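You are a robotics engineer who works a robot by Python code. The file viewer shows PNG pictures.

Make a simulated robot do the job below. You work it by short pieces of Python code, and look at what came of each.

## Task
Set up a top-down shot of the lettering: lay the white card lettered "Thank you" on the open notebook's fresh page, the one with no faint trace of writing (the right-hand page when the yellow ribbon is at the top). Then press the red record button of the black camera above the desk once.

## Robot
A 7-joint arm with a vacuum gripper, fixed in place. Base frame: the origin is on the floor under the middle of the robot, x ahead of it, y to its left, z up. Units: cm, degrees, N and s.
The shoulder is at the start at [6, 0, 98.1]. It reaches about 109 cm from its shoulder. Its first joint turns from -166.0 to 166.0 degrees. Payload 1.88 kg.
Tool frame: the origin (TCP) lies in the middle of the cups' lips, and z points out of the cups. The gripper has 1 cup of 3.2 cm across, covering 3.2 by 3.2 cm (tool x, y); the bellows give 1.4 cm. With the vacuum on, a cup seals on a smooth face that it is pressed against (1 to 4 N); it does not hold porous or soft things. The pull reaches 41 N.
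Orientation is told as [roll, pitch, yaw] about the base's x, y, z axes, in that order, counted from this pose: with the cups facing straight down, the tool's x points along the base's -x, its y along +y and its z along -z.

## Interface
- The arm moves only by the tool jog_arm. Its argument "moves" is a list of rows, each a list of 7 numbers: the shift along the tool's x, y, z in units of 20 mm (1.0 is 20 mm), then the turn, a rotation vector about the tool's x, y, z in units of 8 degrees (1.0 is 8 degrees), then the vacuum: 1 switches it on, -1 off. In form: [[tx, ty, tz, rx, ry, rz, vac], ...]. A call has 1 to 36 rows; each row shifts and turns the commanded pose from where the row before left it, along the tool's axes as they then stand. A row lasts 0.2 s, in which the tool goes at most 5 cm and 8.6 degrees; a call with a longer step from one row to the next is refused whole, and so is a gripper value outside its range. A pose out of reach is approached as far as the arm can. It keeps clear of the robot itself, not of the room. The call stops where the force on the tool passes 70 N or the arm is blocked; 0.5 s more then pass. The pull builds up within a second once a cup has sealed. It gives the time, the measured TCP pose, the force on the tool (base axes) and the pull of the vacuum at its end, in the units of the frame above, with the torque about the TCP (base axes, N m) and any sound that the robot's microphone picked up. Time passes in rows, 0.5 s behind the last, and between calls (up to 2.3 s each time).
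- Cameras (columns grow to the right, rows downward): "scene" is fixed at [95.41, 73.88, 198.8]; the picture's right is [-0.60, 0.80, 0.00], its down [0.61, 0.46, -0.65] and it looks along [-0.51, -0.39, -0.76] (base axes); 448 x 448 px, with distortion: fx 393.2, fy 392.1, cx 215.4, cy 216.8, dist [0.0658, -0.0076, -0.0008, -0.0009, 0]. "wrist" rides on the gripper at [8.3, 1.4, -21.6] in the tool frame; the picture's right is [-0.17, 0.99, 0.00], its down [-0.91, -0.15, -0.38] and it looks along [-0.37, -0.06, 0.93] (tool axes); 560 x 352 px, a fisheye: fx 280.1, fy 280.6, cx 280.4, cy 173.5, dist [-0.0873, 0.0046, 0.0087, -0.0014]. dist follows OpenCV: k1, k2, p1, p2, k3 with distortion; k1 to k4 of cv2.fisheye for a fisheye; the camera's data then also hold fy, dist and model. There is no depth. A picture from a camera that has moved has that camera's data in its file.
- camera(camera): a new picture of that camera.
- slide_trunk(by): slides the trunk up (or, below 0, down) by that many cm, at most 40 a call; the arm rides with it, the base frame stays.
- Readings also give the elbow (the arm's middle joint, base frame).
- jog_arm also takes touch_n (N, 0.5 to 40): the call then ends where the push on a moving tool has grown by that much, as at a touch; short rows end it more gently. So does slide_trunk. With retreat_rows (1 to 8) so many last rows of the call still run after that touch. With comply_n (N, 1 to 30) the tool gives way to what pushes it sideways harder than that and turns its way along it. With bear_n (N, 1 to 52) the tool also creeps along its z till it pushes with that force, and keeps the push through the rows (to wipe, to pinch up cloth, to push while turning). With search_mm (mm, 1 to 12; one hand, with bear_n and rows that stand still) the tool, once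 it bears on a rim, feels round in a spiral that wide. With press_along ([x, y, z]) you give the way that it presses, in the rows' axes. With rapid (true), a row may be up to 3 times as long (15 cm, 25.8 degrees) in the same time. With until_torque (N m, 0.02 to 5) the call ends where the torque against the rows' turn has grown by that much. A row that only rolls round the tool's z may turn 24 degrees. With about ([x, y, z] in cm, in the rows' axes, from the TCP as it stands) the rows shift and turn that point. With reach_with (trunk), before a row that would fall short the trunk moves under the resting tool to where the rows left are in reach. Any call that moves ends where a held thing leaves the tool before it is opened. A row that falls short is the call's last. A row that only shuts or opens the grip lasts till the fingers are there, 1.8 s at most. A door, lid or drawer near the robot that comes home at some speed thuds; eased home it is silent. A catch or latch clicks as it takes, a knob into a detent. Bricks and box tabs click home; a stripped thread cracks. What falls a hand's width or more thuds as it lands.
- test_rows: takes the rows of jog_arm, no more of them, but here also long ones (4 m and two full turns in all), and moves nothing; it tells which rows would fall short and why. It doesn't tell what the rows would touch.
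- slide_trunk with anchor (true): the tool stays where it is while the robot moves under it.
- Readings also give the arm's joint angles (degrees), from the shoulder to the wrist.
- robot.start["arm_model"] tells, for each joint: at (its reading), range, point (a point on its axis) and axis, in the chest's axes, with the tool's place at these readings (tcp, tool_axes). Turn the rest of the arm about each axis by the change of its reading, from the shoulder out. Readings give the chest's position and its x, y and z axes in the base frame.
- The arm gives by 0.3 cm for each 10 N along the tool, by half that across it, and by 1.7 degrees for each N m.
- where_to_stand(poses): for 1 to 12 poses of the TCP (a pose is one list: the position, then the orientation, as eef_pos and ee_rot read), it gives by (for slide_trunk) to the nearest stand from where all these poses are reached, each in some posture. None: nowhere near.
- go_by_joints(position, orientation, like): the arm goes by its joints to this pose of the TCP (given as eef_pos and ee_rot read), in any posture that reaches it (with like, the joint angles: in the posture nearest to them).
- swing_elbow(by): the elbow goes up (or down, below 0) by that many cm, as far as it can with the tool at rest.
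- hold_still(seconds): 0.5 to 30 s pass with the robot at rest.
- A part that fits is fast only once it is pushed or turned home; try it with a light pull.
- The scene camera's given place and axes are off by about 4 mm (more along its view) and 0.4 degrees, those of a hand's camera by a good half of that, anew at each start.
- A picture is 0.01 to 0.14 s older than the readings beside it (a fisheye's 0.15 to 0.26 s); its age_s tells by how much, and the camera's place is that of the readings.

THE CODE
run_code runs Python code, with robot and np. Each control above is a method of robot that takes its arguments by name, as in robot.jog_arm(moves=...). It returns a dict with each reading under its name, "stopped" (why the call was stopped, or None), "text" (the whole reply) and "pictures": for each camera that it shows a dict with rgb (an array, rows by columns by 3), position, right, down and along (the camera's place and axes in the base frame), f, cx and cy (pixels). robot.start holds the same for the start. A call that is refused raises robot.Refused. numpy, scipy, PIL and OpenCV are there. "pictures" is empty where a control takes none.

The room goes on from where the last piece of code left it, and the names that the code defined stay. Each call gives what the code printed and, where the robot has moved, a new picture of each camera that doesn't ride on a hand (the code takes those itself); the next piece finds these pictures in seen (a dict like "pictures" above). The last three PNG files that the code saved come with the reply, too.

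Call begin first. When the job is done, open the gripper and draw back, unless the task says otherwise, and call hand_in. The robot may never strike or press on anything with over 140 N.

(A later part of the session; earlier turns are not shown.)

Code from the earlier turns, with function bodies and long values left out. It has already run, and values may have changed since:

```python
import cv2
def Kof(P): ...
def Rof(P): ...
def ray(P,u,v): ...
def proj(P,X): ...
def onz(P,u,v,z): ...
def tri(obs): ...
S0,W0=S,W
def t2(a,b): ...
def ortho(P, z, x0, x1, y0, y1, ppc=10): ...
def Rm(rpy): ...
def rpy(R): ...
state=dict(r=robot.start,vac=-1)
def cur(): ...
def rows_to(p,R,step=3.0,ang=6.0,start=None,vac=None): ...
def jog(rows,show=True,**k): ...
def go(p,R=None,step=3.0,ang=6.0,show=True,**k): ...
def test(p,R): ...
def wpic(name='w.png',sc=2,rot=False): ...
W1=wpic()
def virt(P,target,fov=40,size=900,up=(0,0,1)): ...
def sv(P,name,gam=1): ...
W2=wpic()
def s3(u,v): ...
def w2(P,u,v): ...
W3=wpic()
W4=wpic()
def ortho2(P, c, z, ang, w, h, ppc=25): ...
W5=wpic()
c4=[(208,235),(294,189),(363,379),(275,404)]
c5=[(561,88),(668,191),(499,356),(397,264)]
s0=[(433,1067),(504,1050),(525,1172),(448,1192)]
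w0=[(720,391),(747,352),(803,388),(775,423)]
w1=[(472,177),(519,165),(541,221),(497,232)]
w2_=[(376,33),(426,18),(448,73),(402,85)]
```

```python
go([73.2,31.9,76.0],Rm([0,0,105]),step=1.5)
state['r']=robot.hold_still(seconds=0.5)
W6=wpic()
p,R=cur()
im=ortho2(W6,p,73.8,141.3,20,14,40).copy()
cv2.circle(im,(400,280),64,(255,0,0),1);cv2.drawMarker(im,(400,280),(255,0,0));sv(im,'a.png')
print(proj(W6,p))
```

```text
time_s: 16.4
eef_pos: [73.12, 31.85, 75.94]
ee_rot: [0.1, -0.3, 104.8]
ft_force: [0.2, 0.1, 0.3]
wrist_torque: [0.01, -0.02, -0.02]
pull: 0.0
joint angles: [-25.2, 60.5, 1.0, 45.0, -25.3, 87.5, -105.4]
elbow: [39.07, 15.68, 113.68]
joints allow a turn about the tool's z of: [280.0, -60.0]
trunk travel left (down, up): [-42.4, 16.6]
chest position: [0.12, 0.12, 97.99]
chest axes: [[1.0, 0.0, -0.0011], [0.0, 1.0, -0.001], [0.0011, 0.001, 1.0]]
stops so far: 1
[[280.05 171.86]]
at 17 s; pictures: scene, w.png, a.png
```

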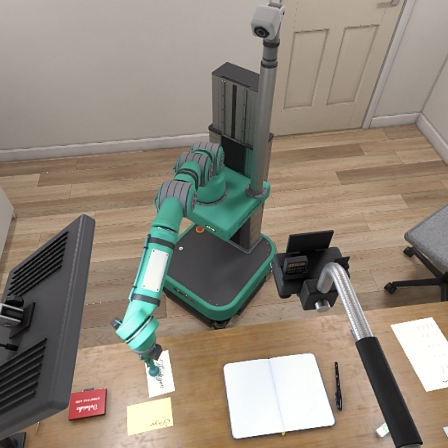

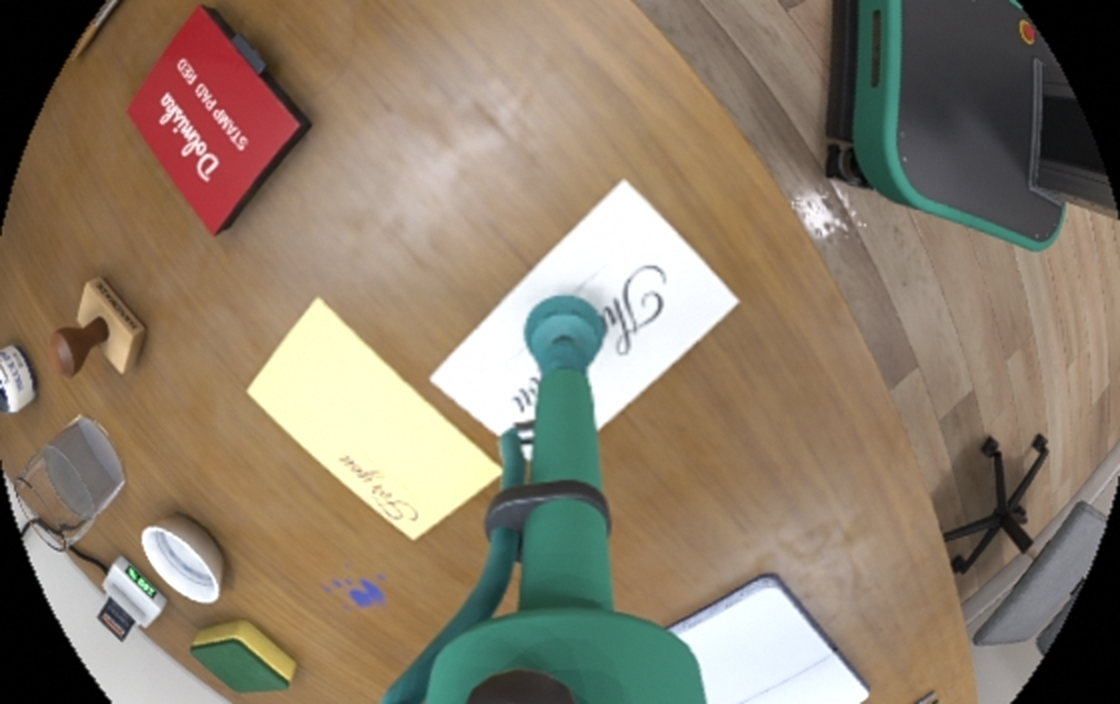

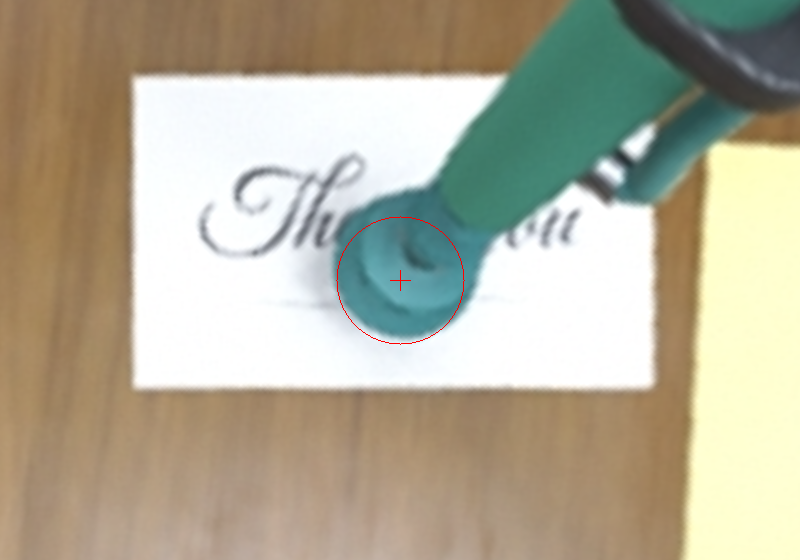

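```python
p,R=cur()
go([73.2,31.9,72.6],Rm([0,0,105]),step=0.2,touch_n=2.5)
state['r']=robot.hold_still(seconds=0.5);print(state['r']['text'])
W7=wpic()
```

```text
time_s: 20.6
eef_pos: [73.28, 31.68, 73.68]
ee_rot: [0.0, 0.2, 105.0]
ft_force: [-0.2, -0.1, 1.9]
wrist_torque: [0.0, 0.03, -0.04]
pull: 0.1
joint angles: [-25.3, 61.3, 2.2, 45.4, -24.6, 84.4, -104.0]
elbow: [39.3, 15.9, 113.07]
joints allow a turn about the tool's z of: [280.0, -60.0]
trunk travel left (down, up): [-42.4, 16.6]
chest position: [0.11, 0.11, 97.99]
chest axes: [[1.0, 0.0, -0.001], [0.0, 1.0, -0.0009], [0.001, 0.0009, 1.0]]
stops so far: 1
stopped in row 16: the force on the tool changed by as much as was asked; the commanded pose now lies on the row's line, as far along as the tool got
time_s: 21.1
eef_pos: [73.28, 31.68, 73.68]
ee_rot: [0.0, 0.2, 105.0]
ft_force: [0.7, -1.1, 1.5]
mean force: [0.1, -0.31, 1.73]
wrist_torque: [0.02, 0.02, 0.05]
pull: 0.0
joint angles: [-25.3, 61.3, 2.2, 45.4, -24.6, 84.4, -104.0]
elbow: [39.3, 15.9, 113.07]
trunk travel left (down, up): [-42.4, 16.6]
chest position: [0.11, 0.11, 97.99]
chest axes: [[1.0, 0.0, -0.001], [0.0, 1.0, -0.0009], [0.001, 0.0009, 1.0]]
stops so far: 1
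at 21 s; pictures: scene, w.png
```

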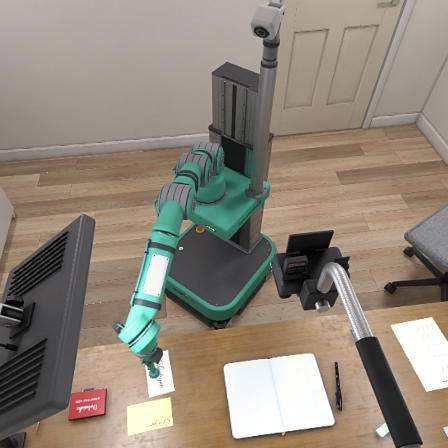

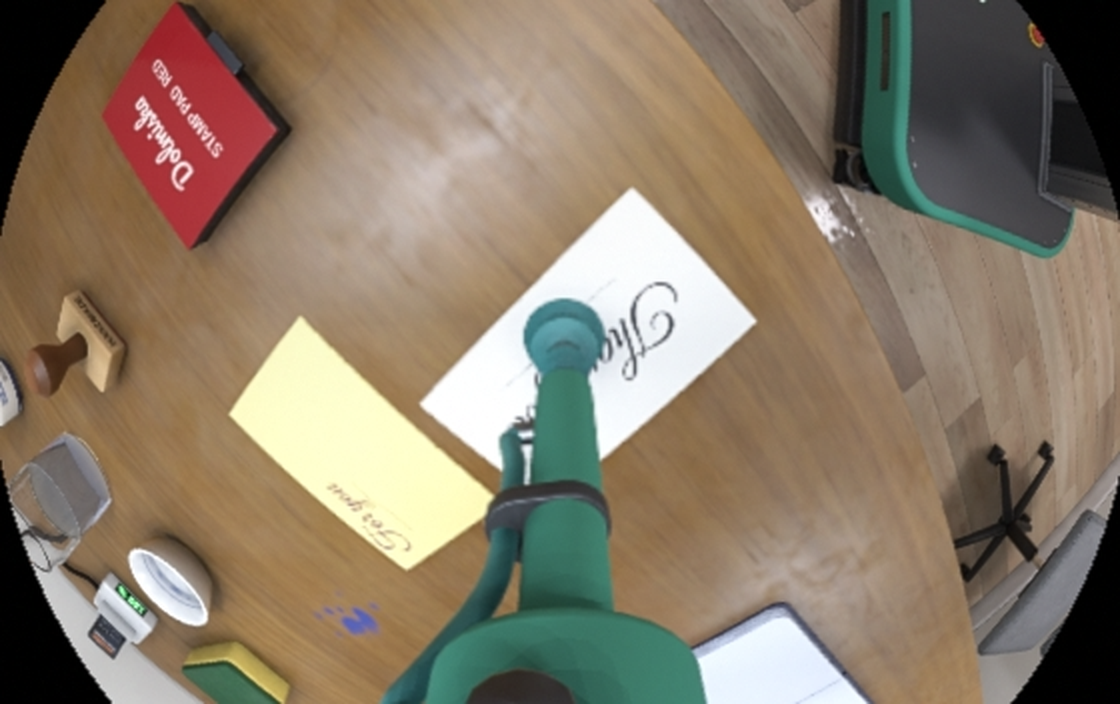

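```python
state['vac']=1
jog([[0,0,0.08,0,0,0,1]]+[[0,0,0,0,0,0,1]]*5)
```

```text
time_s: 22.4
eef_pos: [73.24, 31.73, 73.49]
ee_rot: [-0.4, 0.1, 104.9]
ft_force: [0.2, -0.1, 1.9]
mean force: [0.69, 0.03, 2.13]
wrist_torque: [0.03, 0.03, 0.03]
pull: 17.3
joint angles: [-25.3, 60.6, 2.7, 46.2, -24.0, 83.1, -103.5]
elbow: [39.4, 15.49, 113.2]
joints allow a turn about the tool's z of: [280.0, -60.0]
trunk travel left (down, up): [-42.4, 16.6]
chest position: [0.04, 0.09, 97.99]
chest axes: [[1.0, 0.0, -0.0003], [0.0, 1.0, -0.0007], [0.0003, 0.0007, 1.0]]
stops so far: 1
at 22 s; pictures: scene
```

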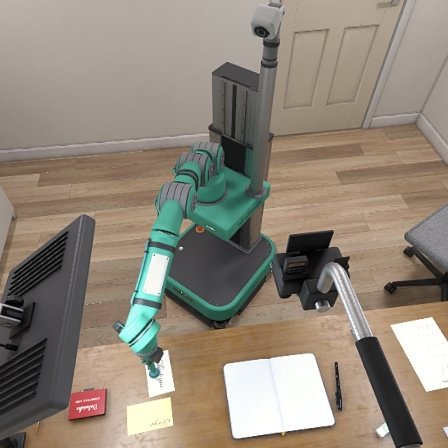

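```python
p,R=cur()
go([p[0],p[1],75.5],R,step=0.3,show=False)
go([p[0]-1,p[1],80],R,step=1)
W8=wpic()
```

```text
time_s: 25.6
eef_pos: [72.18, 31.81, 80.08]
ee_rot: [-0.2, 0.1, 105.0]
ft_force: [0.3, -1.2, -0.2]
wrist_torque: [0.0, 0.01, 0.04]
pull: 17.7
joint angles: [-25.7, 55.7, 1.2, 48.1, -26.2, 88.8, -105.3]
elbow: [37.68, 15.29, 116.67]
joints allow a turn about the tool's z of: [280.0, -60.0]
trunk travel left (down, up): [-42.4, 16.6]
chest position: [0.05, 0.09, 97.99]
chest axes: [[1.0, 0.0, -0.0004], [0.0, 1.0, -0.0008], [0.0004, 0.0008, 1.0]]
stops so far: 1
at 26 s; pictures: scene, w.png
```

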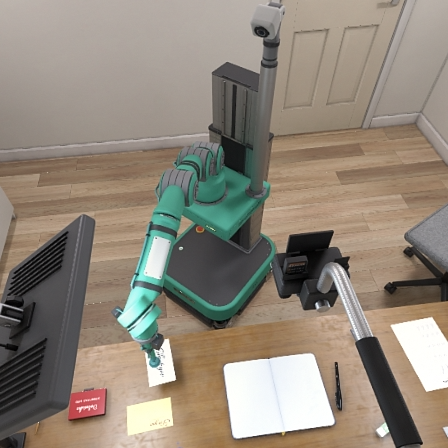

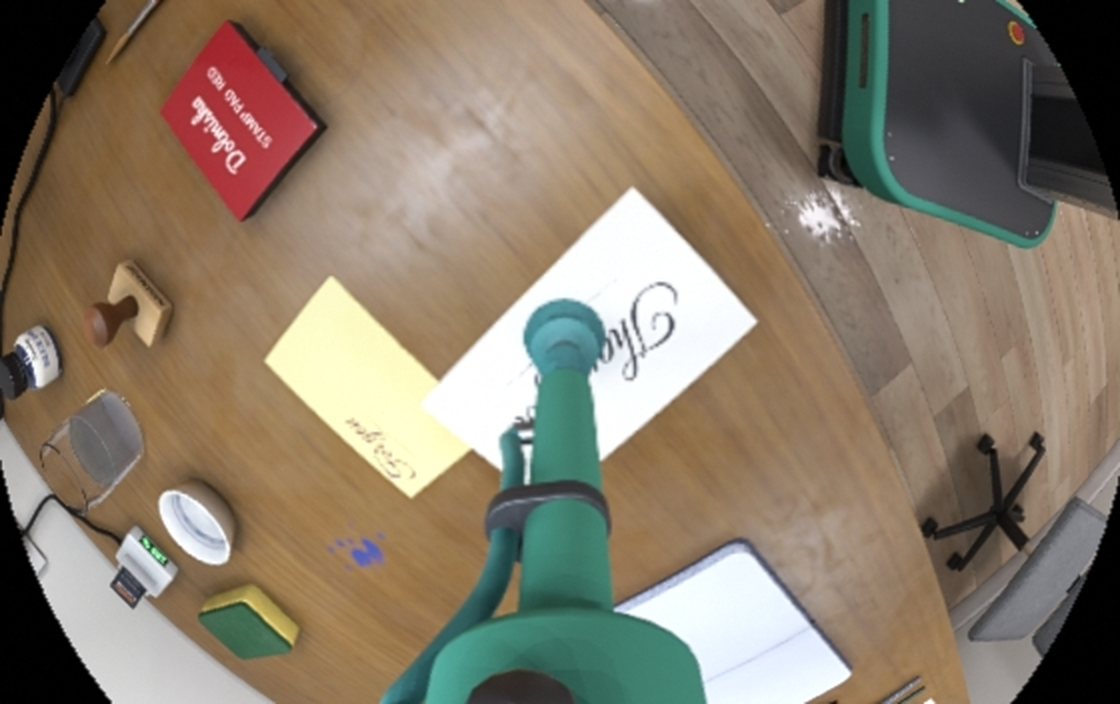

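```python
test([56.9,55.9,79.5],Rm([0,0,8.7]))
go([56.9,55.9,79.5],Rm([0,0,8.7]),step=1.5,ang=4)
state['r']=robot.hold_still(seconds=0.5)
W9=wpic()
p,R=cur()
sv(ortho2(W9,[59,60],75,45,28,28,30),'a.png',3)
```

```text
every row is in reach
time_s: 31.0
eef_pos: [56.75, 55.91, 79.54]
ee_rot: [0.1, 0.1, 8.7]
ft_force: [0.4, 0.1, -0.6]
wrist_torque: [0.02, 0.04, 0.0]
pull: 17.2
joint angles: [-47.6, 62.8, 0.9, 35.6, -29.2, 97.0, 9.5]
elbow: [31.03, 27.33, 112.32]
joints allow a turn about the tool's z of: [160.0, -180.0]
trunk travel left (down, up): [-42.4, 16.6]
chest position: [0.03, 0.12, 97.99]
chest axes: [[1.0, -0.0001, -0.0002], [0.0001, 1.0, -0.001], [0.0002, 0.001, 1.0]]
stops so far: 1
at 31 s; pictures: scene, w.png, a.png
```

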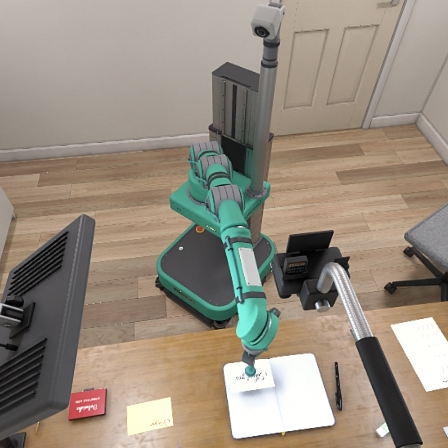

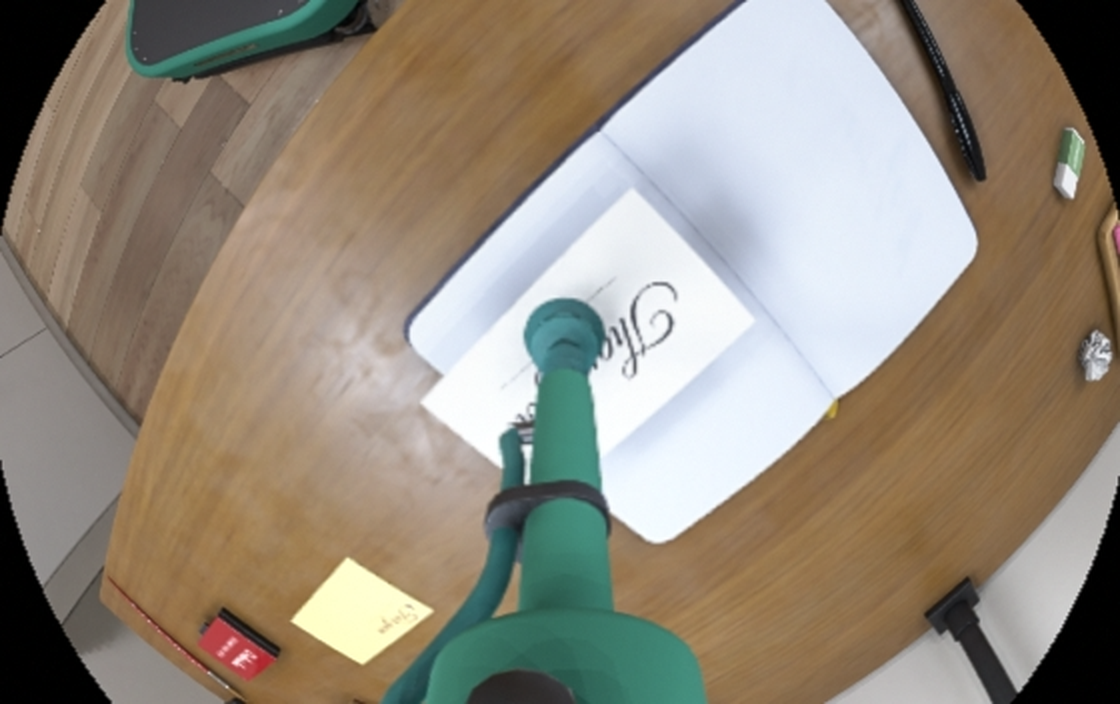

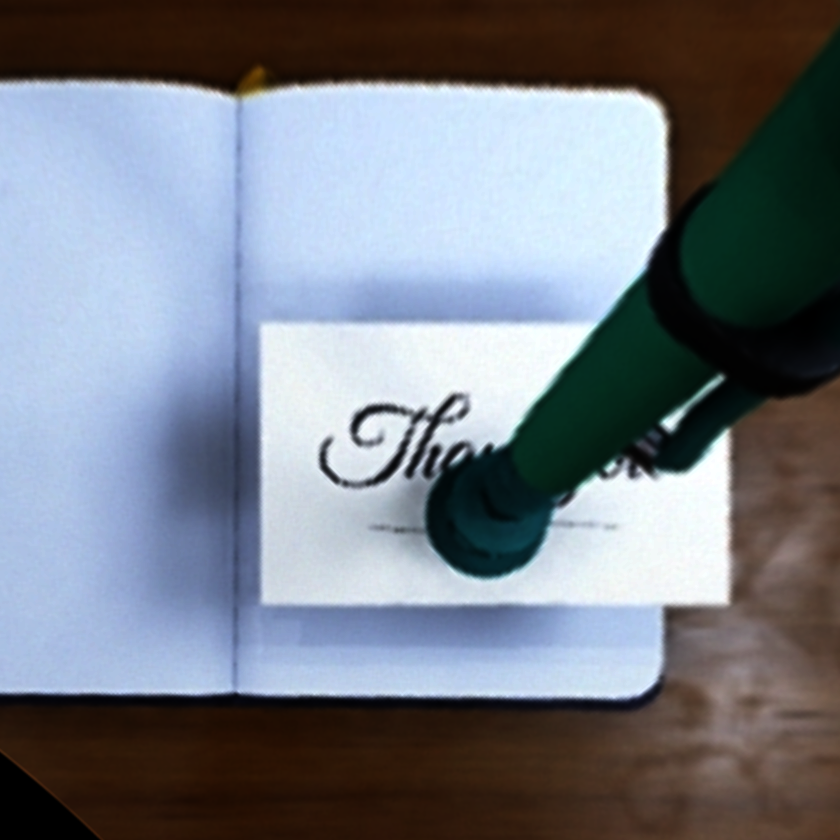

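```python
print('spine near',tri([w2(W4,833,225),w2(W9,600,131),w2(W3,825,448)]))
print('spine far',tri([w2(W4,826,502),w2(W9,838,399),w2(W3,803,595)]))
up=np.array([1,1,0])/2**.5; rt=np.array([1,-1,0])/2**.5
def lat(X): d=np.array(X)-[59,60,0]; return np.array([d@rt,d@up,X[2]])
for q in [(633,187),(757,321),(420,403)]:
    print(lat(onz(*w2(W9,*q),79.85)))
print('tcp',lat(cur()[0]))
go([56.9,56.0,76.3],Rm([0,0,8.7]),step=0.7)
state['r']=robot.hold_still(seconds=0.5)
W10=wpic()
sv(ortho2(W10,[59,60],75,45,28,28,30),'a.png',3)
p,R=cur();print('tcp',lat(p))
for q in [(633,187),(757,321),(420,403)]:
    print(lat(onz(*w2(W10,*q),p[2]+.3)))
```

```text
spine near (array([48.15, 57.95, 74.22]), [0.08, 0.08, 0.05])
spine far (array([62.55, 72.26, 74.91]), [0.09, 0.1, 0.16])
[-5.22 -6.87 79.85]
[-5.23  0.82 79.85]
[ 7.54 -6.88 79.85]
tcp [ 1.32 -4.5  79.56]
time_s: 32.9
eef_pos: [56.87, 56.03, 76.19]
ee_rot: [0.2, -0.2, 8.7]
ft_force: [-0.4, -0.6, 0.5]
wrist_torque: [-0.01, 0.01, -0.01]
pull: 17.3
joint angles: [-47.6, 62.8, 3.2, 36.9, -27.1, 91.7, 11.7]
elbow: [31.43, 27.6, 111.9]
joints allow a turn about the tool's z of: [160.0, -180.0]
trunk travel left (down, up): [-42.4, 16.6]
chest position: [-0.01, 0.17, 98.07]
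chest axes: [[1.0, 0.0, -0.0001], [0.0, 1.0, -0.0009], [0.0001, 0.0009, 1.0]]
stops so far: 1
tcp [ 1.28 -4.16 76.24]
[-5.28 -6.73 76.54]
[-5.29  1.   76.54]
[ 7.52 -6.76 76.54]
at 33 s; pictures: scene, w.png, a.png
```

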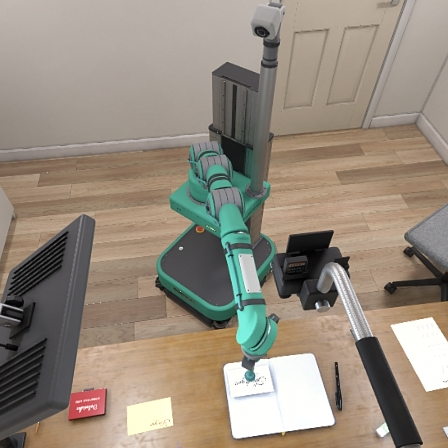

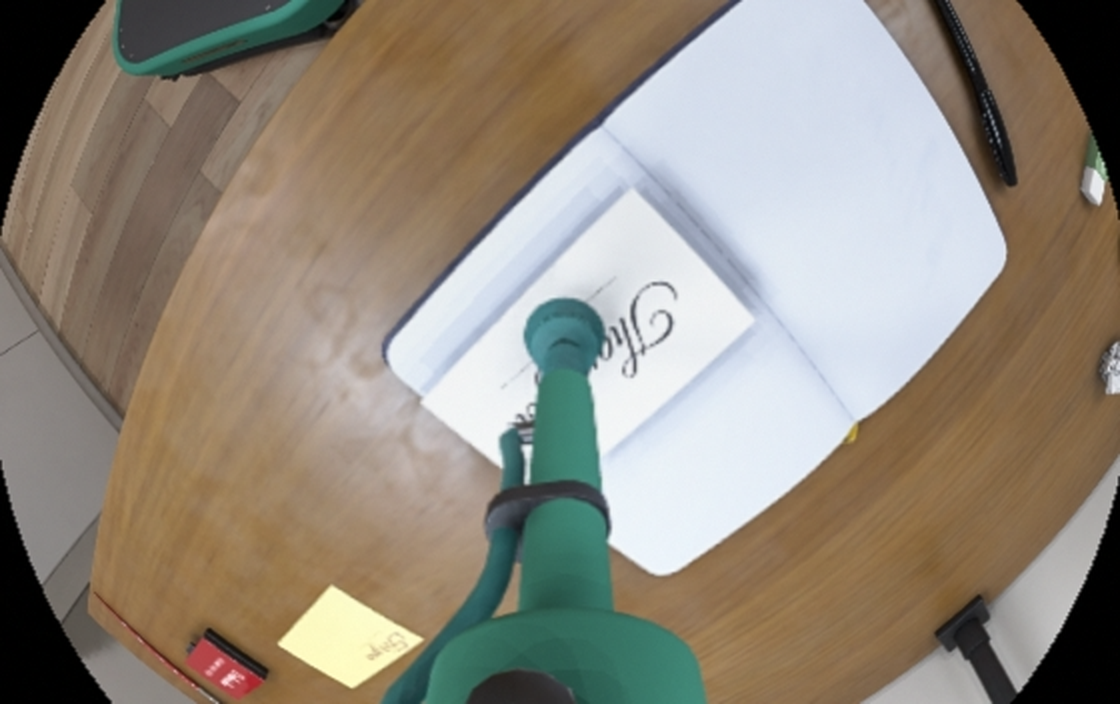

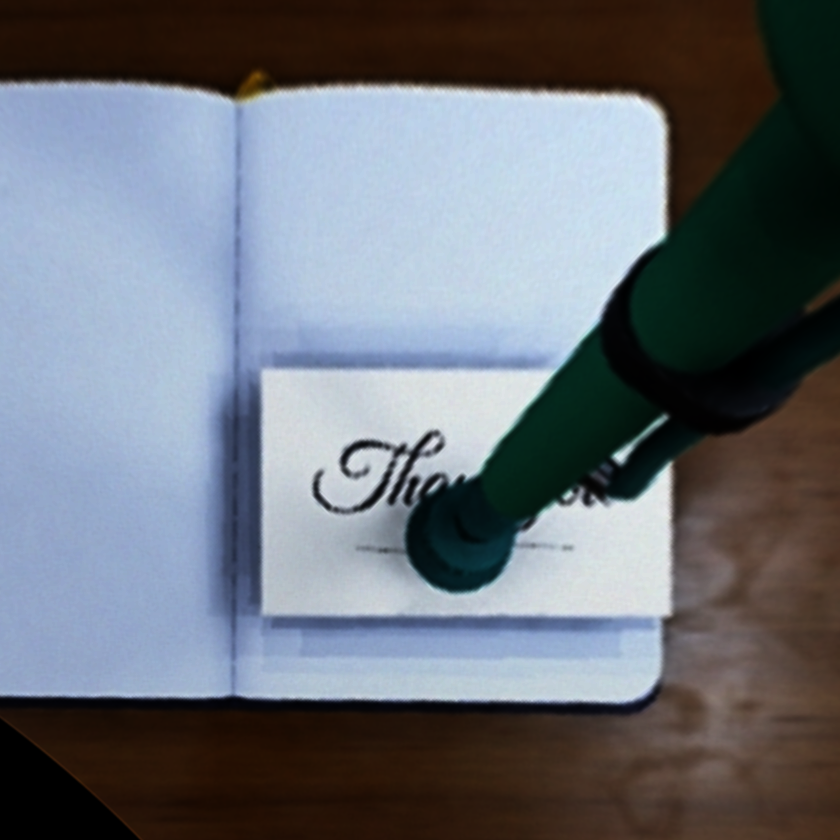

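```python
test([57.45,56.65,74.5],Rm([0,0,8.5]))
go([57.45,56.65,76.0],Rm([0,0,8.5]),step=0.4,show=False)
p,R=cur();print(lat(p))
go([57.45,56.65,74.0],Rm([0,0,8.5]),step=0.15,touch_n=2.0)
state['r']=robot.hold_still(seconds=0.6);print(state['r']['text'])
W11=wpic()
sv(ortho2(W11,[59,60],75,45,28,28,30),'a.png',3)
```

```text
every row is in reach
[ 1.39 -3.54 76.07]
time_s: 36.7
eef_pos: [57.32, 56.7, 74.85]
ee_rot: [0.1, 0.0, 8.2]
ft_force: [0.2, 0.4, 0.0]
wrist_torque: [0.01, -0.02, -0.01]
pull: 17.6
joint angles: [-47.7, 67.0, 1.6, 33.2, -27.9, 93.4, 11.5]
elbow: [31.53, 28.25, 109.22]
joints allow a turn about the tool's z of: [160.0, -180.0]
trunk travel left (down, up): [-42.4, 16.6]
chest position: [0.0, 0.18, 98.07]
chest axes: [[1.0, 0.0, -0.0002], [0.0, 1.0, -0.001], [0.0002, 0.001, 1.0]]
stops so far: 1
stopped in row 10: the force on the tool changed by as much as was asked; the commanded pose now lies on the row's line, as far along as the tool got
time_s: 37.3
eef_pos: [57.32, 56.7, 74.86]
ee_rot: [0.1, 0.0, 8.2]
ft_force: [0.0, 0.9, 1.0]
mean force: [-0.36, 0.51, 0.46]
wrist_torque: [-0.02, 0.01, 0.0]
pull: 17.0
joint angles: [-47.7, 67.0, 1.6, 33.2, -27.9, 93.4, 11.5]
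elbow: [31.53, 28.25, 109.22]
trunk travel left (down, up): [-42.4, 16.6]
chest position: [0.0, 0.18, 98.07]
chest axes: [[1.0, 0.0, -0.0002], [0.0, 1.0, -0.001], [0.0002, 0.001, 1.0]]
stops so far: 1
at 37 s; pictures: scene, w.png, a.png
```

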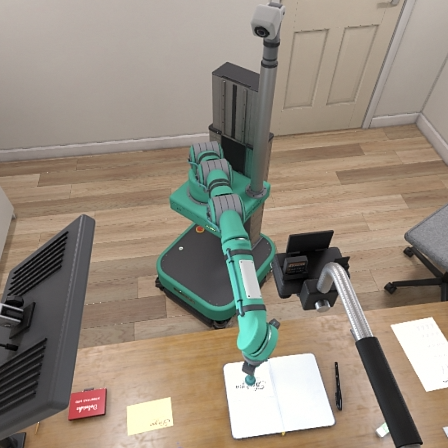

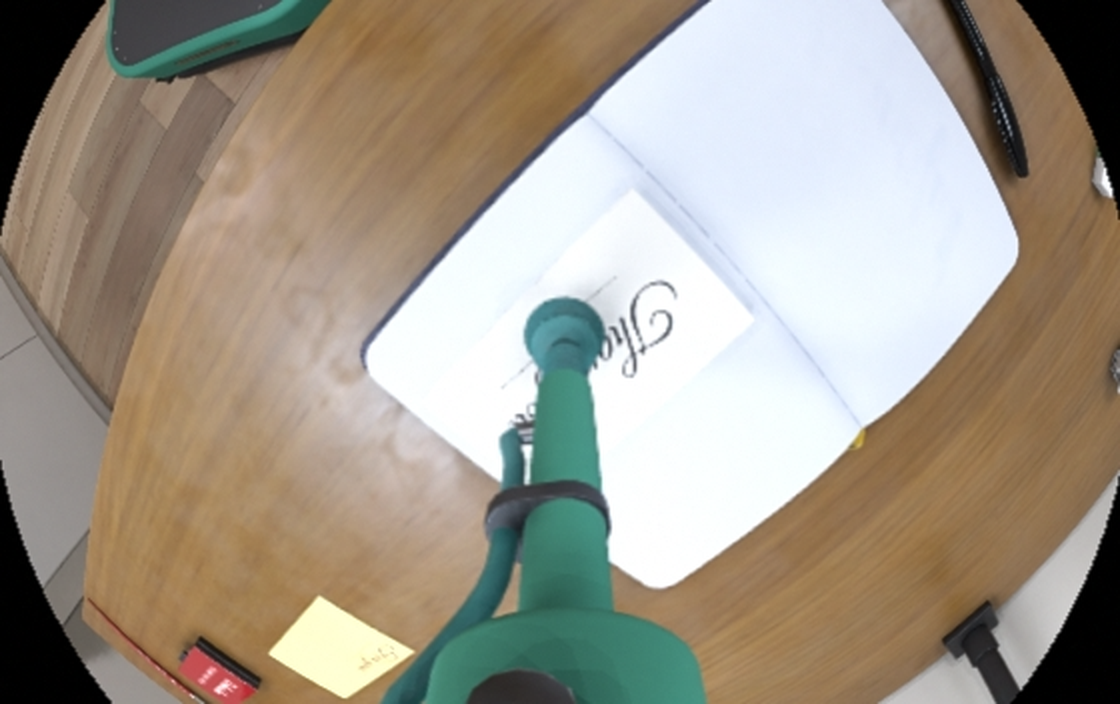

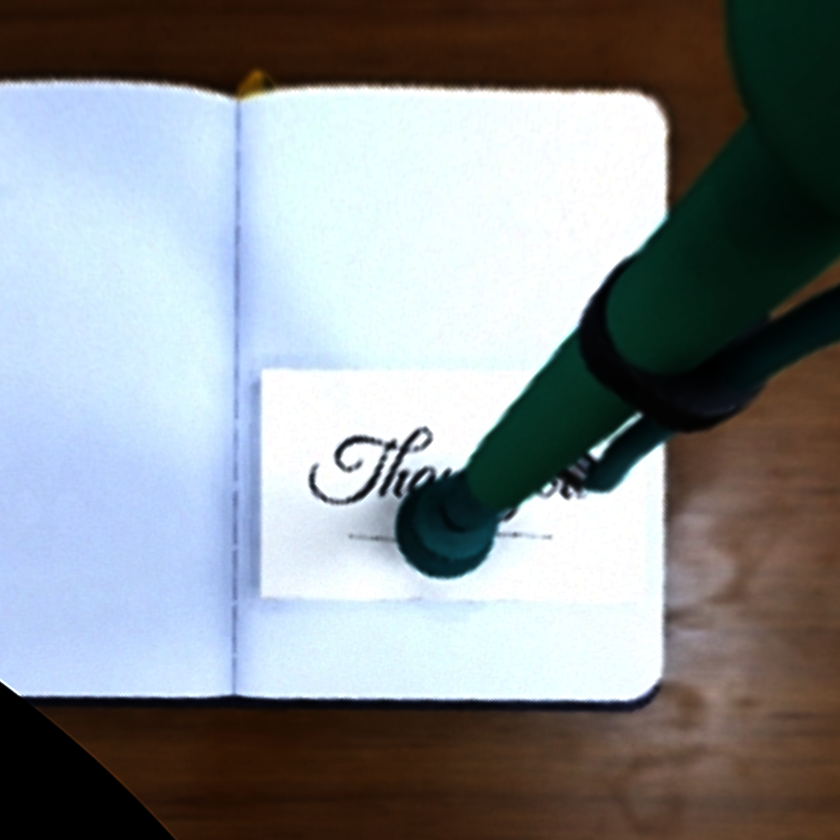

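```python
jog([[0,0,0.04,0,0,0,1]]+[[0,0,0,0,0,0,1]]*3)
state['vac']=-1
jog([[0,0,0,0,0,0,-1]]*8)
p,R=cur()
go([p[0],p[1],76.5],R,step=0.2,show=False)
go([54,50,83],Rm([0,0,20]),step=1.0)
state['r']=robot.hold_still(seconds=0.6)
W12=wpic()
sv(ortho2(W12,[59,60],75,45,28,28,30),'a.png',3)
```

```text
time_s: 38.1
eef_pos: [57.32, 56.7, 74.86]
ee_rot: [0.1, 0.0, 8.2]
ft_force: [0.0, 0.3, 1.3]
mean force: [-0.25, 0.5, 0.43]
wrist_torque: [-0.02, -0.02, -0.02]
pull: 17.7
joint angles: [-47.7, 67.0, 1.6, 33.2, -27.9, 93.4, 11.5]
elbow: [31.53, 28.25, 109.22]
joints allow a turn about the tool's z of: [160.0, -180.0]
trunk travel left (down, up): [-42.4, 16.6]
chest position: [0.0, 0.18, 98.07]
chest axes: [[1.0, 0.0, -0.0002], [0.0, 1.0, -0.001], [0.0002, 0.001, 1.0]]
stops so far: 1
time_s: 40.4
eef_pos: [57.55, 56.65, 74.76]
ee_rot: [0.0, 0.0, 8.2]
ft_force: [-0.3, -0.1, 1.0]
mean force: [-0.13, 0.24, 1.33]
wrist_torque: [-0.03, -0.01, -0.04]
pull: 0.0
joint angles: [-47.6, 67.2, 1.5, 32.9, -28.0, 93.6, 11.4]
elbow: [31.84, 28.66, 109.48]
joints allow a turn about the tool's z of: [160.0, -180.0]
trunk travel left (down, up): [-42.4, 16.6]
chest position: [0.13, 0.19, 97.96]
chest axes: [[1.0, 0.0, -0.0007], [0.0, 1.0, -0.0015], [0.0007, 0.0015, 1.0]]
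stops so far: 1
time_s: 45.2
eef_pos: [53.8, 49.97, 82.85]
ee_rot: [0.2, 0.0, 19.7]
ft_force: [-0.5, 0.3, 0.8]
wrist_torque: [-0.02, 0.02, -0.02]
pull: 0.0
joint angles: [-46.1, 42.3, 9.7, 56.1, -24.4, 85.0, 1.7]
elbow: [28.12, 22.75, 121.79]
joints allow a turn about the tool's z of: [170.0, -170.0]
trunk travel left (down, up): [-42.4, 16.6]
chest position: [0.12, 0.18, 97.96]
chest axes: [[1.0, 0.0, -0.0006], [0.0, 1.0, -0.0014], [0.0006, 0.0014, 1.0]]
stops so far: 1
at 46 s; pictures: scene, w.png, a.png
```

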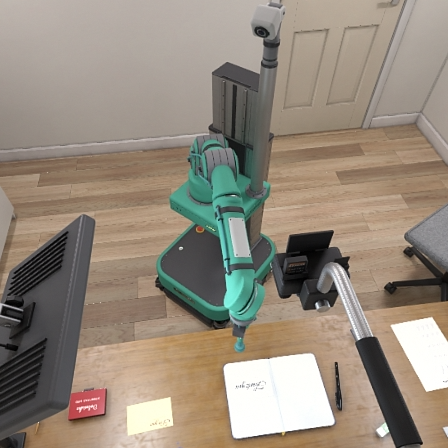

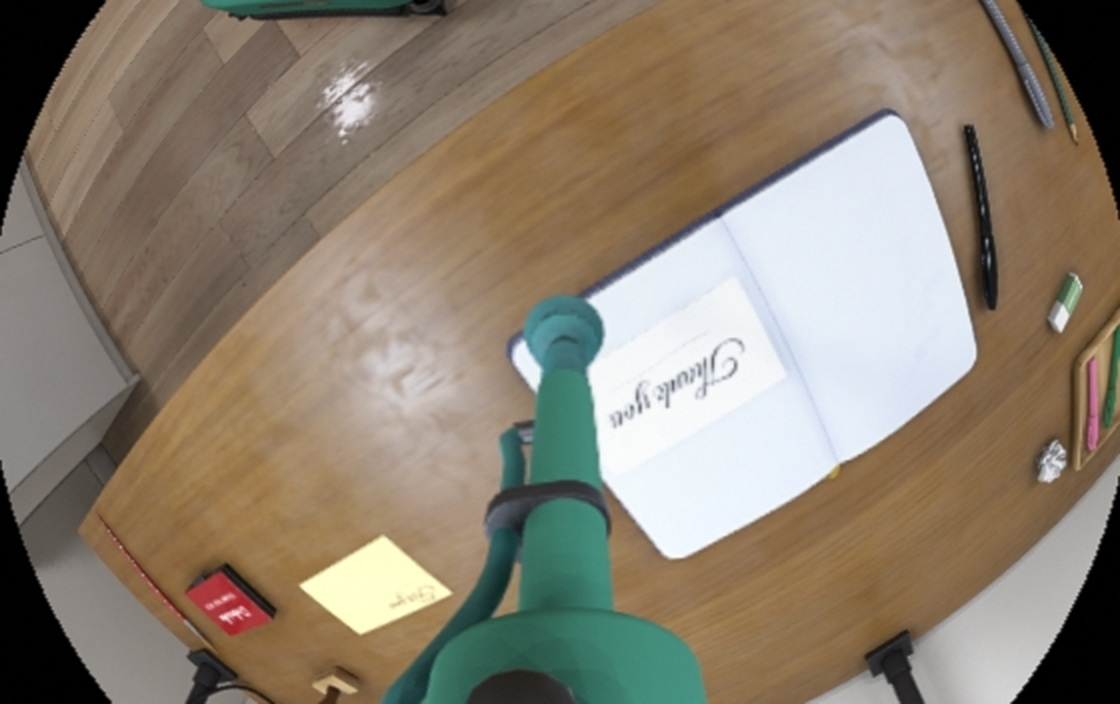

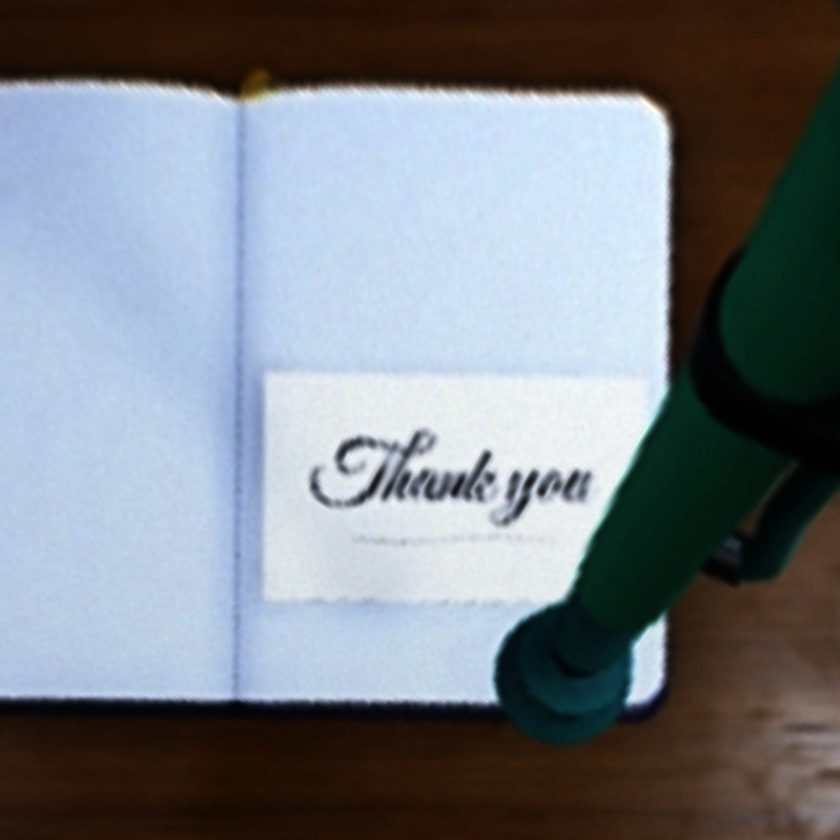

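```python
go([45,36,92],Rm([0,0,45]),step=2.5)
W13=wpic()
sv(ortho2(W13,[59,60],75,45,28,28,30),'a.png',3)
def path(wps,step=3,ang=6):
    st=cur();rows=[]
    for p,R in wps:
        rows+=rows_to(p,R,step,ang,start=st); st=(np.array(p,float),R)
    return rows
rows=path([([42,36,122],Rm([0,-45,45])),([43,43,141.6],Rm([0,-90,45]))])
print(len(rows),robot.test_rows(moves=rows)['text'])
print(robot.where_to_stand(poses=[[43,43,141.6,0,-90,45],[55,55.5,141.6,0,-90,45]])['text'])
```

```text
time_s: 47.8
eef_pos: [44.96, 36.1, 92.14]
ee_rot: [0.3, 0.3, 45.0]
ft_force: [-1.0, -0.3, -0.2]
wrist_torque: [-0.01, 0.02, -0.04]
pull: 0.0
joint angles: [-42.7, 11.1, 15.2, 85.9, -22.6, 80.3, -25.2]
elbow: [17.84, 11.05, 133.7]
joints allow a turn about the tool's z of: [200.0, -140.0]
trunk travel left (down, up): [-42.4, 16.6]
chest position: [0.1, 0.15, 97.95]
chest axes: [[1.0, 0.0, -0.0004], [0.0, 1.0, -0.001], [0.0004, 0.001, 1.0]]
stops so far: 1
19 every row is in reach
by: 0.0
at 48 s; pictures: scene, w.png, a.png
```

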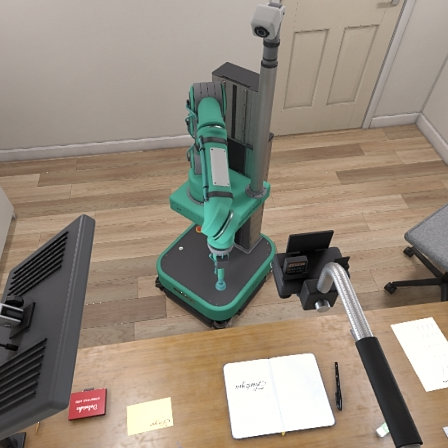

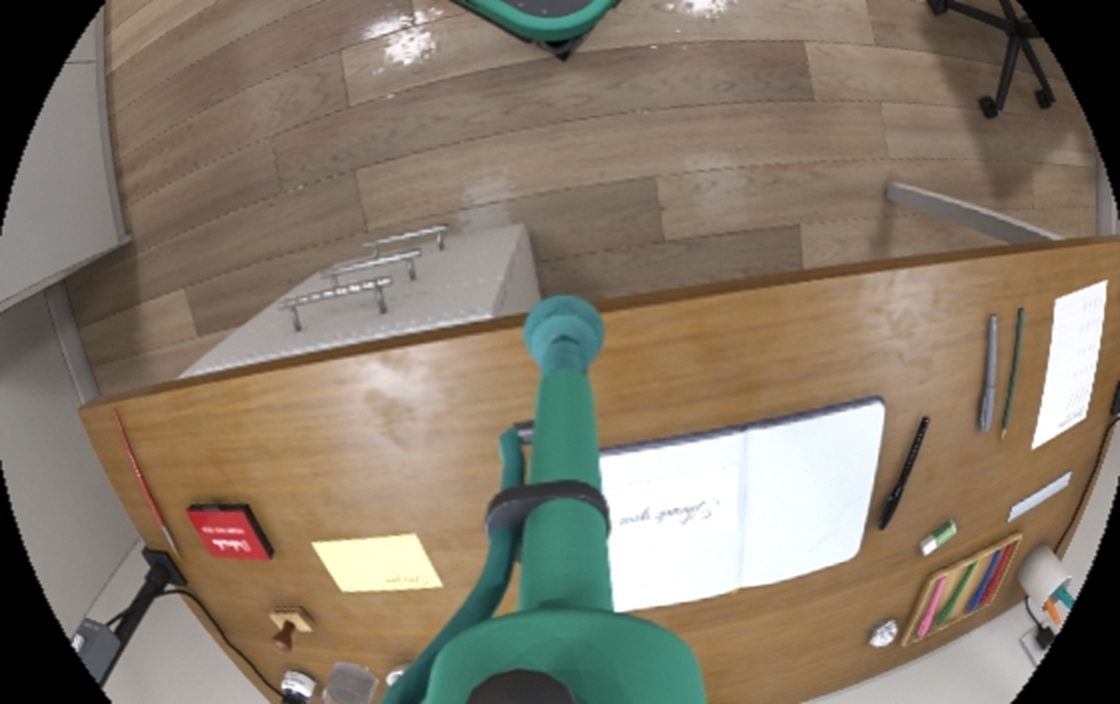

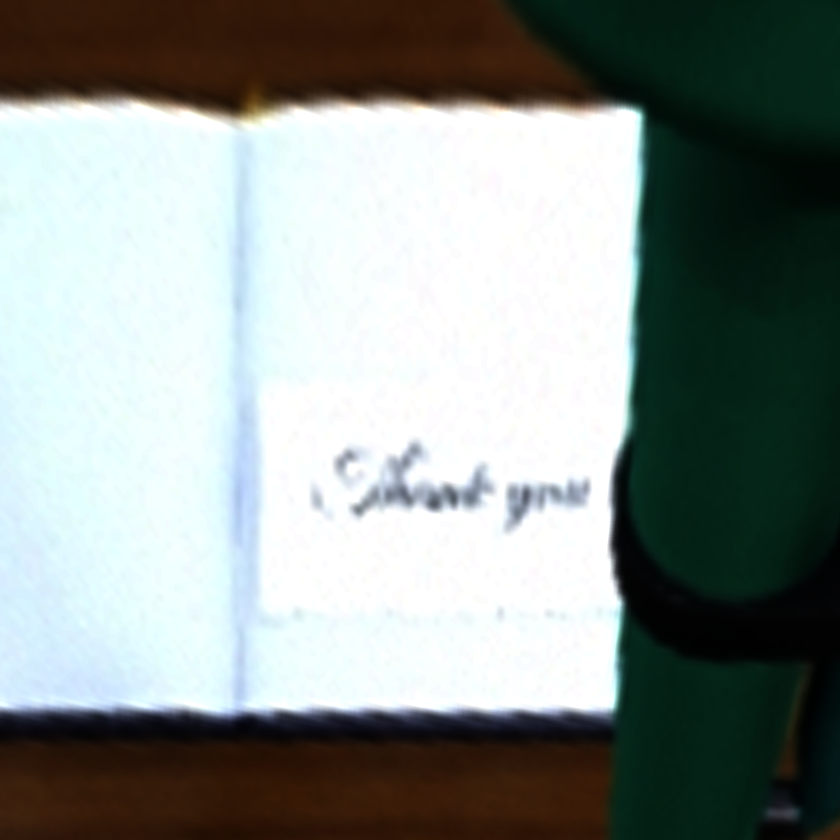

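```python
go([44,38,124],Rm([0,-45,45]),step=2.5,ang=4)
W14=wpic()
test([45,45,141.6],Rm([0,-88,45]))
```

```text
time_s: 51.6
eef_pos: [43.78, 38.1, 123.84]
ee_rot: [0.0, -45.1, 44.8]
ft_force: [0.8, -0.7, 0.0]
wrist_torque: [0.01, 0.0, -0.01]
pull: 0.0
joint angles: [-45.5, -18.3, 8.9, 92.7, -16.9, 60.5, -15.4]
elbow: [2.29, -4.21, 137.08]
joints allow a turn about the tool's z of: [180.0, -150.0]
trunk travel left (down, up): [-42.4, 16.6]
chest position: [-0.13, 0.08, 98.11]
chest axes: [[1.0, 0.0, 0.0002], [0.0, 1.0, -0.0006], [-0.0002, 0.0006, 1.0]]
stops so far: 1
every row is in reach
at 52 s; pictures: scene, w.png
```

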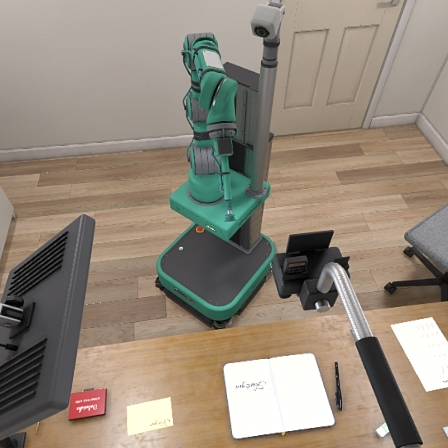

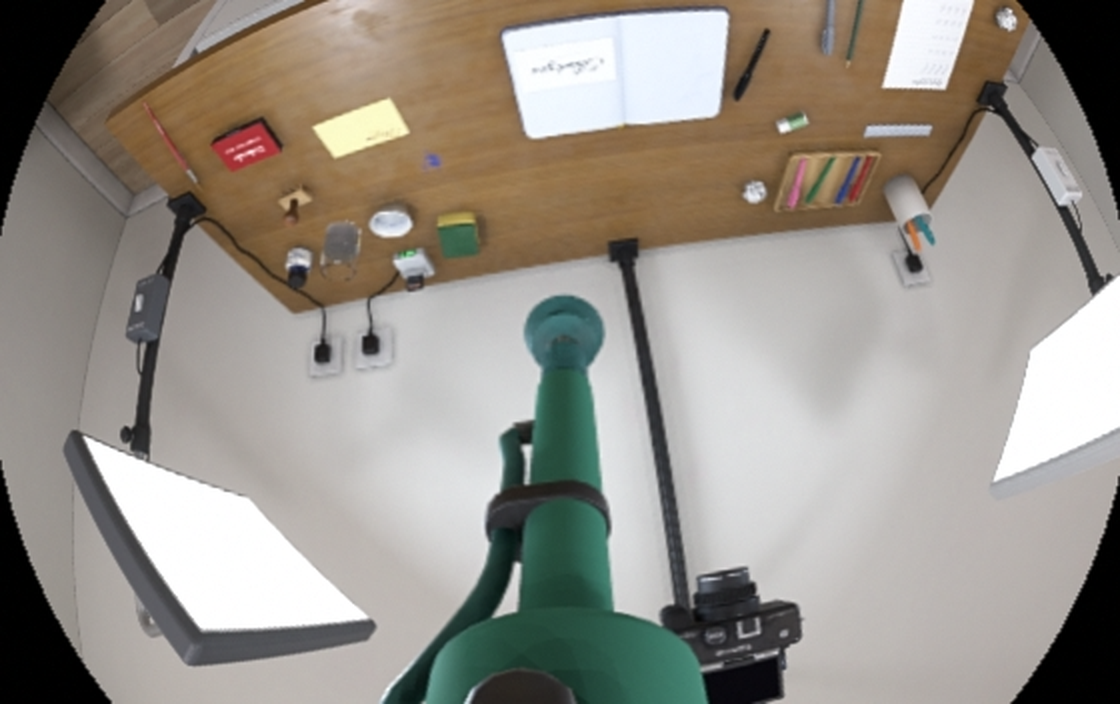

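```python
B=np.array([54.7,55.1,141.6]); Z=np.array([0,0,1.])
tgt=B-13*up+3*rt+3*Z
test(tgt,Rm([0,-90,45]))
go(tgt,Rm([0,-90,45]),step=2,ang=4)
state['r']=robot.hold_still(seconds=0.6)
W15=wpic()
V15=virt(W15,B-3*rt,30);sv(V15,'a.png',.7)
```

```text
every row is in reach
time_s: 54.4
eef_pos: [47.46, 43.93, 144.72]
ee_rot: [-51.7, -89.6, 97.0]
ft_force: [0.0, -0.3, -0.9]
wrist_torque: [0.03, -0.01, 0.02]
pull: 0.0
joint angles: [-47.8, -25.3, 16.2, 92.2, -21.6, 8.9, 16.7]
elbow: [0.82, -5.53, 136.07]
joints allow a turn about the tool's z of: [160.0, -200.0]
trunk travel left (down, up): [-42.4, 16.6]
chest position: [-0.14, 0.07, 98.11]
chest axes: [[1.0, 0.0, 0.0003], [0.0, 1.0, -0.0005], [-0.0003, 0.0005, 1.0]]
stops so far: 1
at 55 s; pictures: scene, w.png, a.png
```

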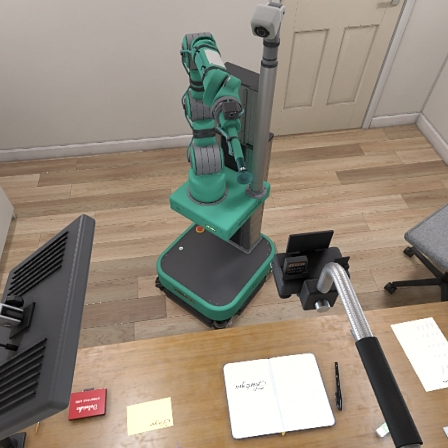

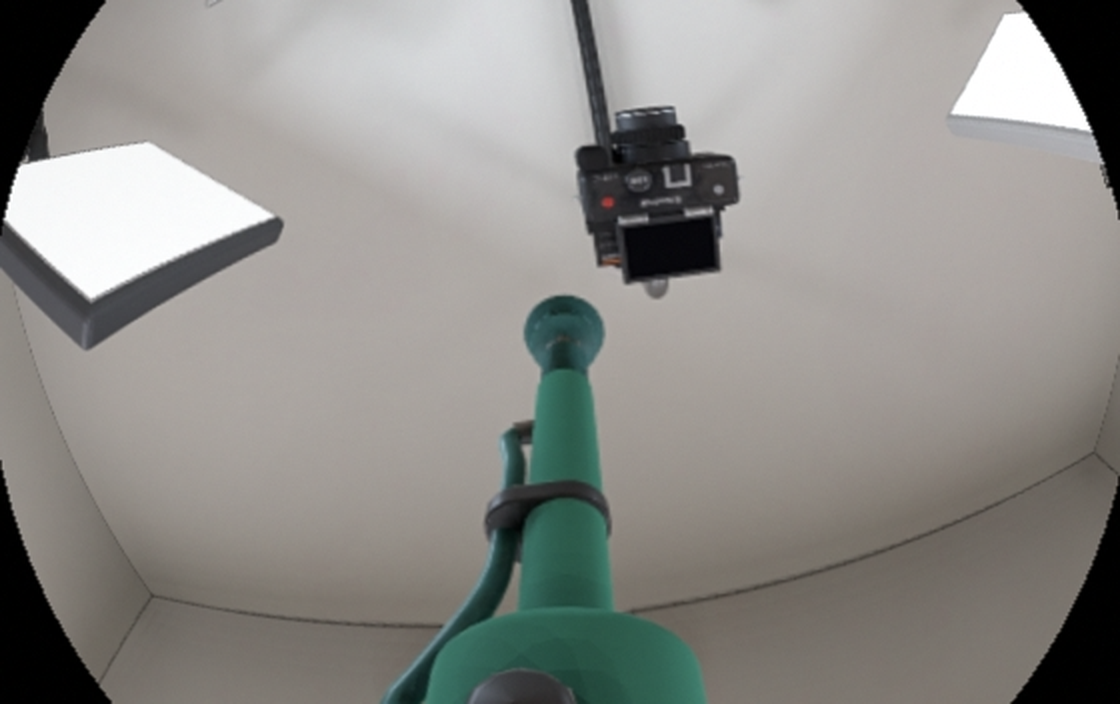

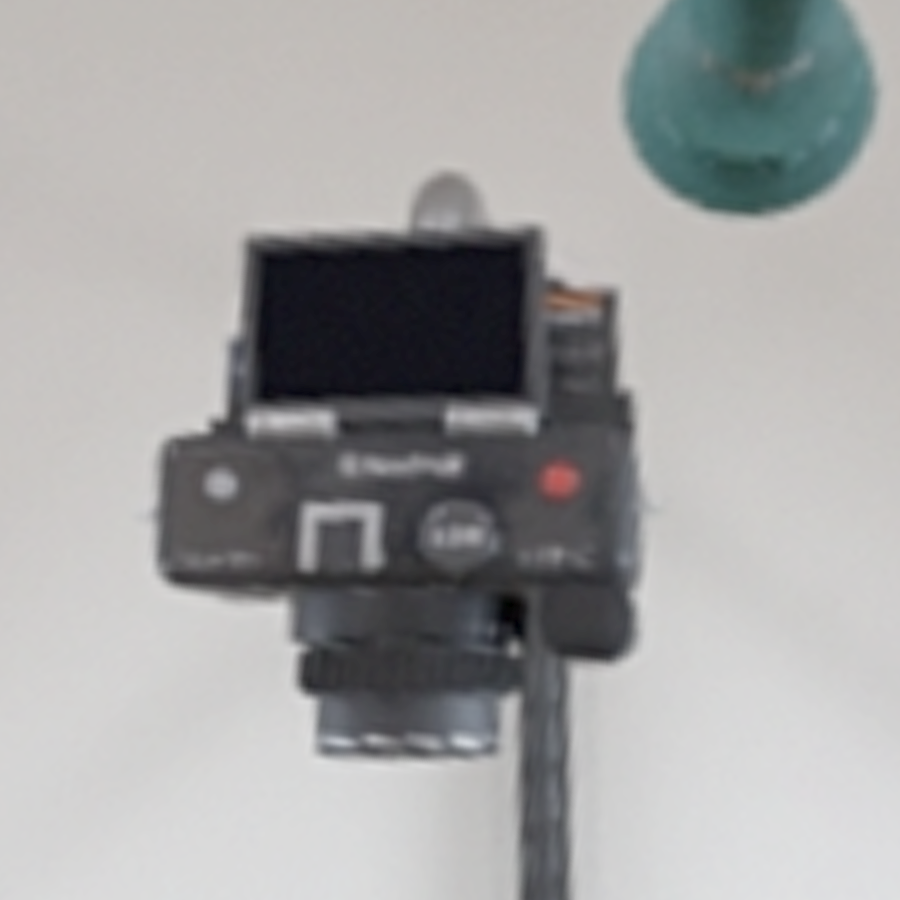

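```python
def redc(P,X,rad=7):
    u,v=proj(P,X)[0]; a=P['rgb'].astype(float); u0,v0=int(round(u))-rad,int(round(v))-rad
    c=a[v0:v0+2*rad+1,u0:u0+2*rad+1]; m=np.clip(c[...,0]-(c[...,1]+c[...,2])/2-25,0,None)
    yy,xx=np.mgrid[:2*rad+1,:2*rad+1]; return (P,u0+(m*xx).sum()/m.sum(),v0+(m*yy).sum()/m.sum())
print(tri([redc(W15,B),redc(W2,B),redc(W1,B)]))
Rh=Rm([0,-90,45])
views=[]
for i,t in enumerate([B-6*up+7*rt+3*Z, B-6*up-7*rt+5*Z]):
    test(t,Rh)
    go(t,Rh,step=1.5,show=False); state['r']=r=robot.hold_still(seconds=0.8); print(r['eef_pos'],r['ee_rot'],r['joint angles'],r['ft_force'])
    P=wpic(); views.append(P); sv(virt(P,B-2*rt,28),'ab'[i]+'.png',.7)
print(tri([redc(P,B) for P in views]))
```

```text
(array([ 56.62,  58.46, 141.64]), [0.19, 0.16, 0.34])
every row is in reach
[55.39, 45.75, 144.51] [167.8, -89.8, -122.6] [-40.6, -19.9, 25.7, 78.0, 34.9, 8.7, -38.9] [0.9, -0.1, -0.1]
every row is in reach
[45.72, 55.76, 146.58] [-178.9, -89.9, -136.0] [-62.2, -19.6, 33.1, 65.6, -64.7, 23.3, 51.2] [-0.2, -0.4, 0.0]
code23:4: RuntimeWarning: invalid value encountered in scalar divide
  yy,xx=np.mgrid[:2*rad+1,:2*rad+1]; return (P,u0+(m*xx).sum()/m.sum(),v0+(m*yy).sum()/m.sum())
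(array([nan, nan, nan]), [nan, nan])
at 61 s; pictures: scene, a.png, w.png, b.png
```

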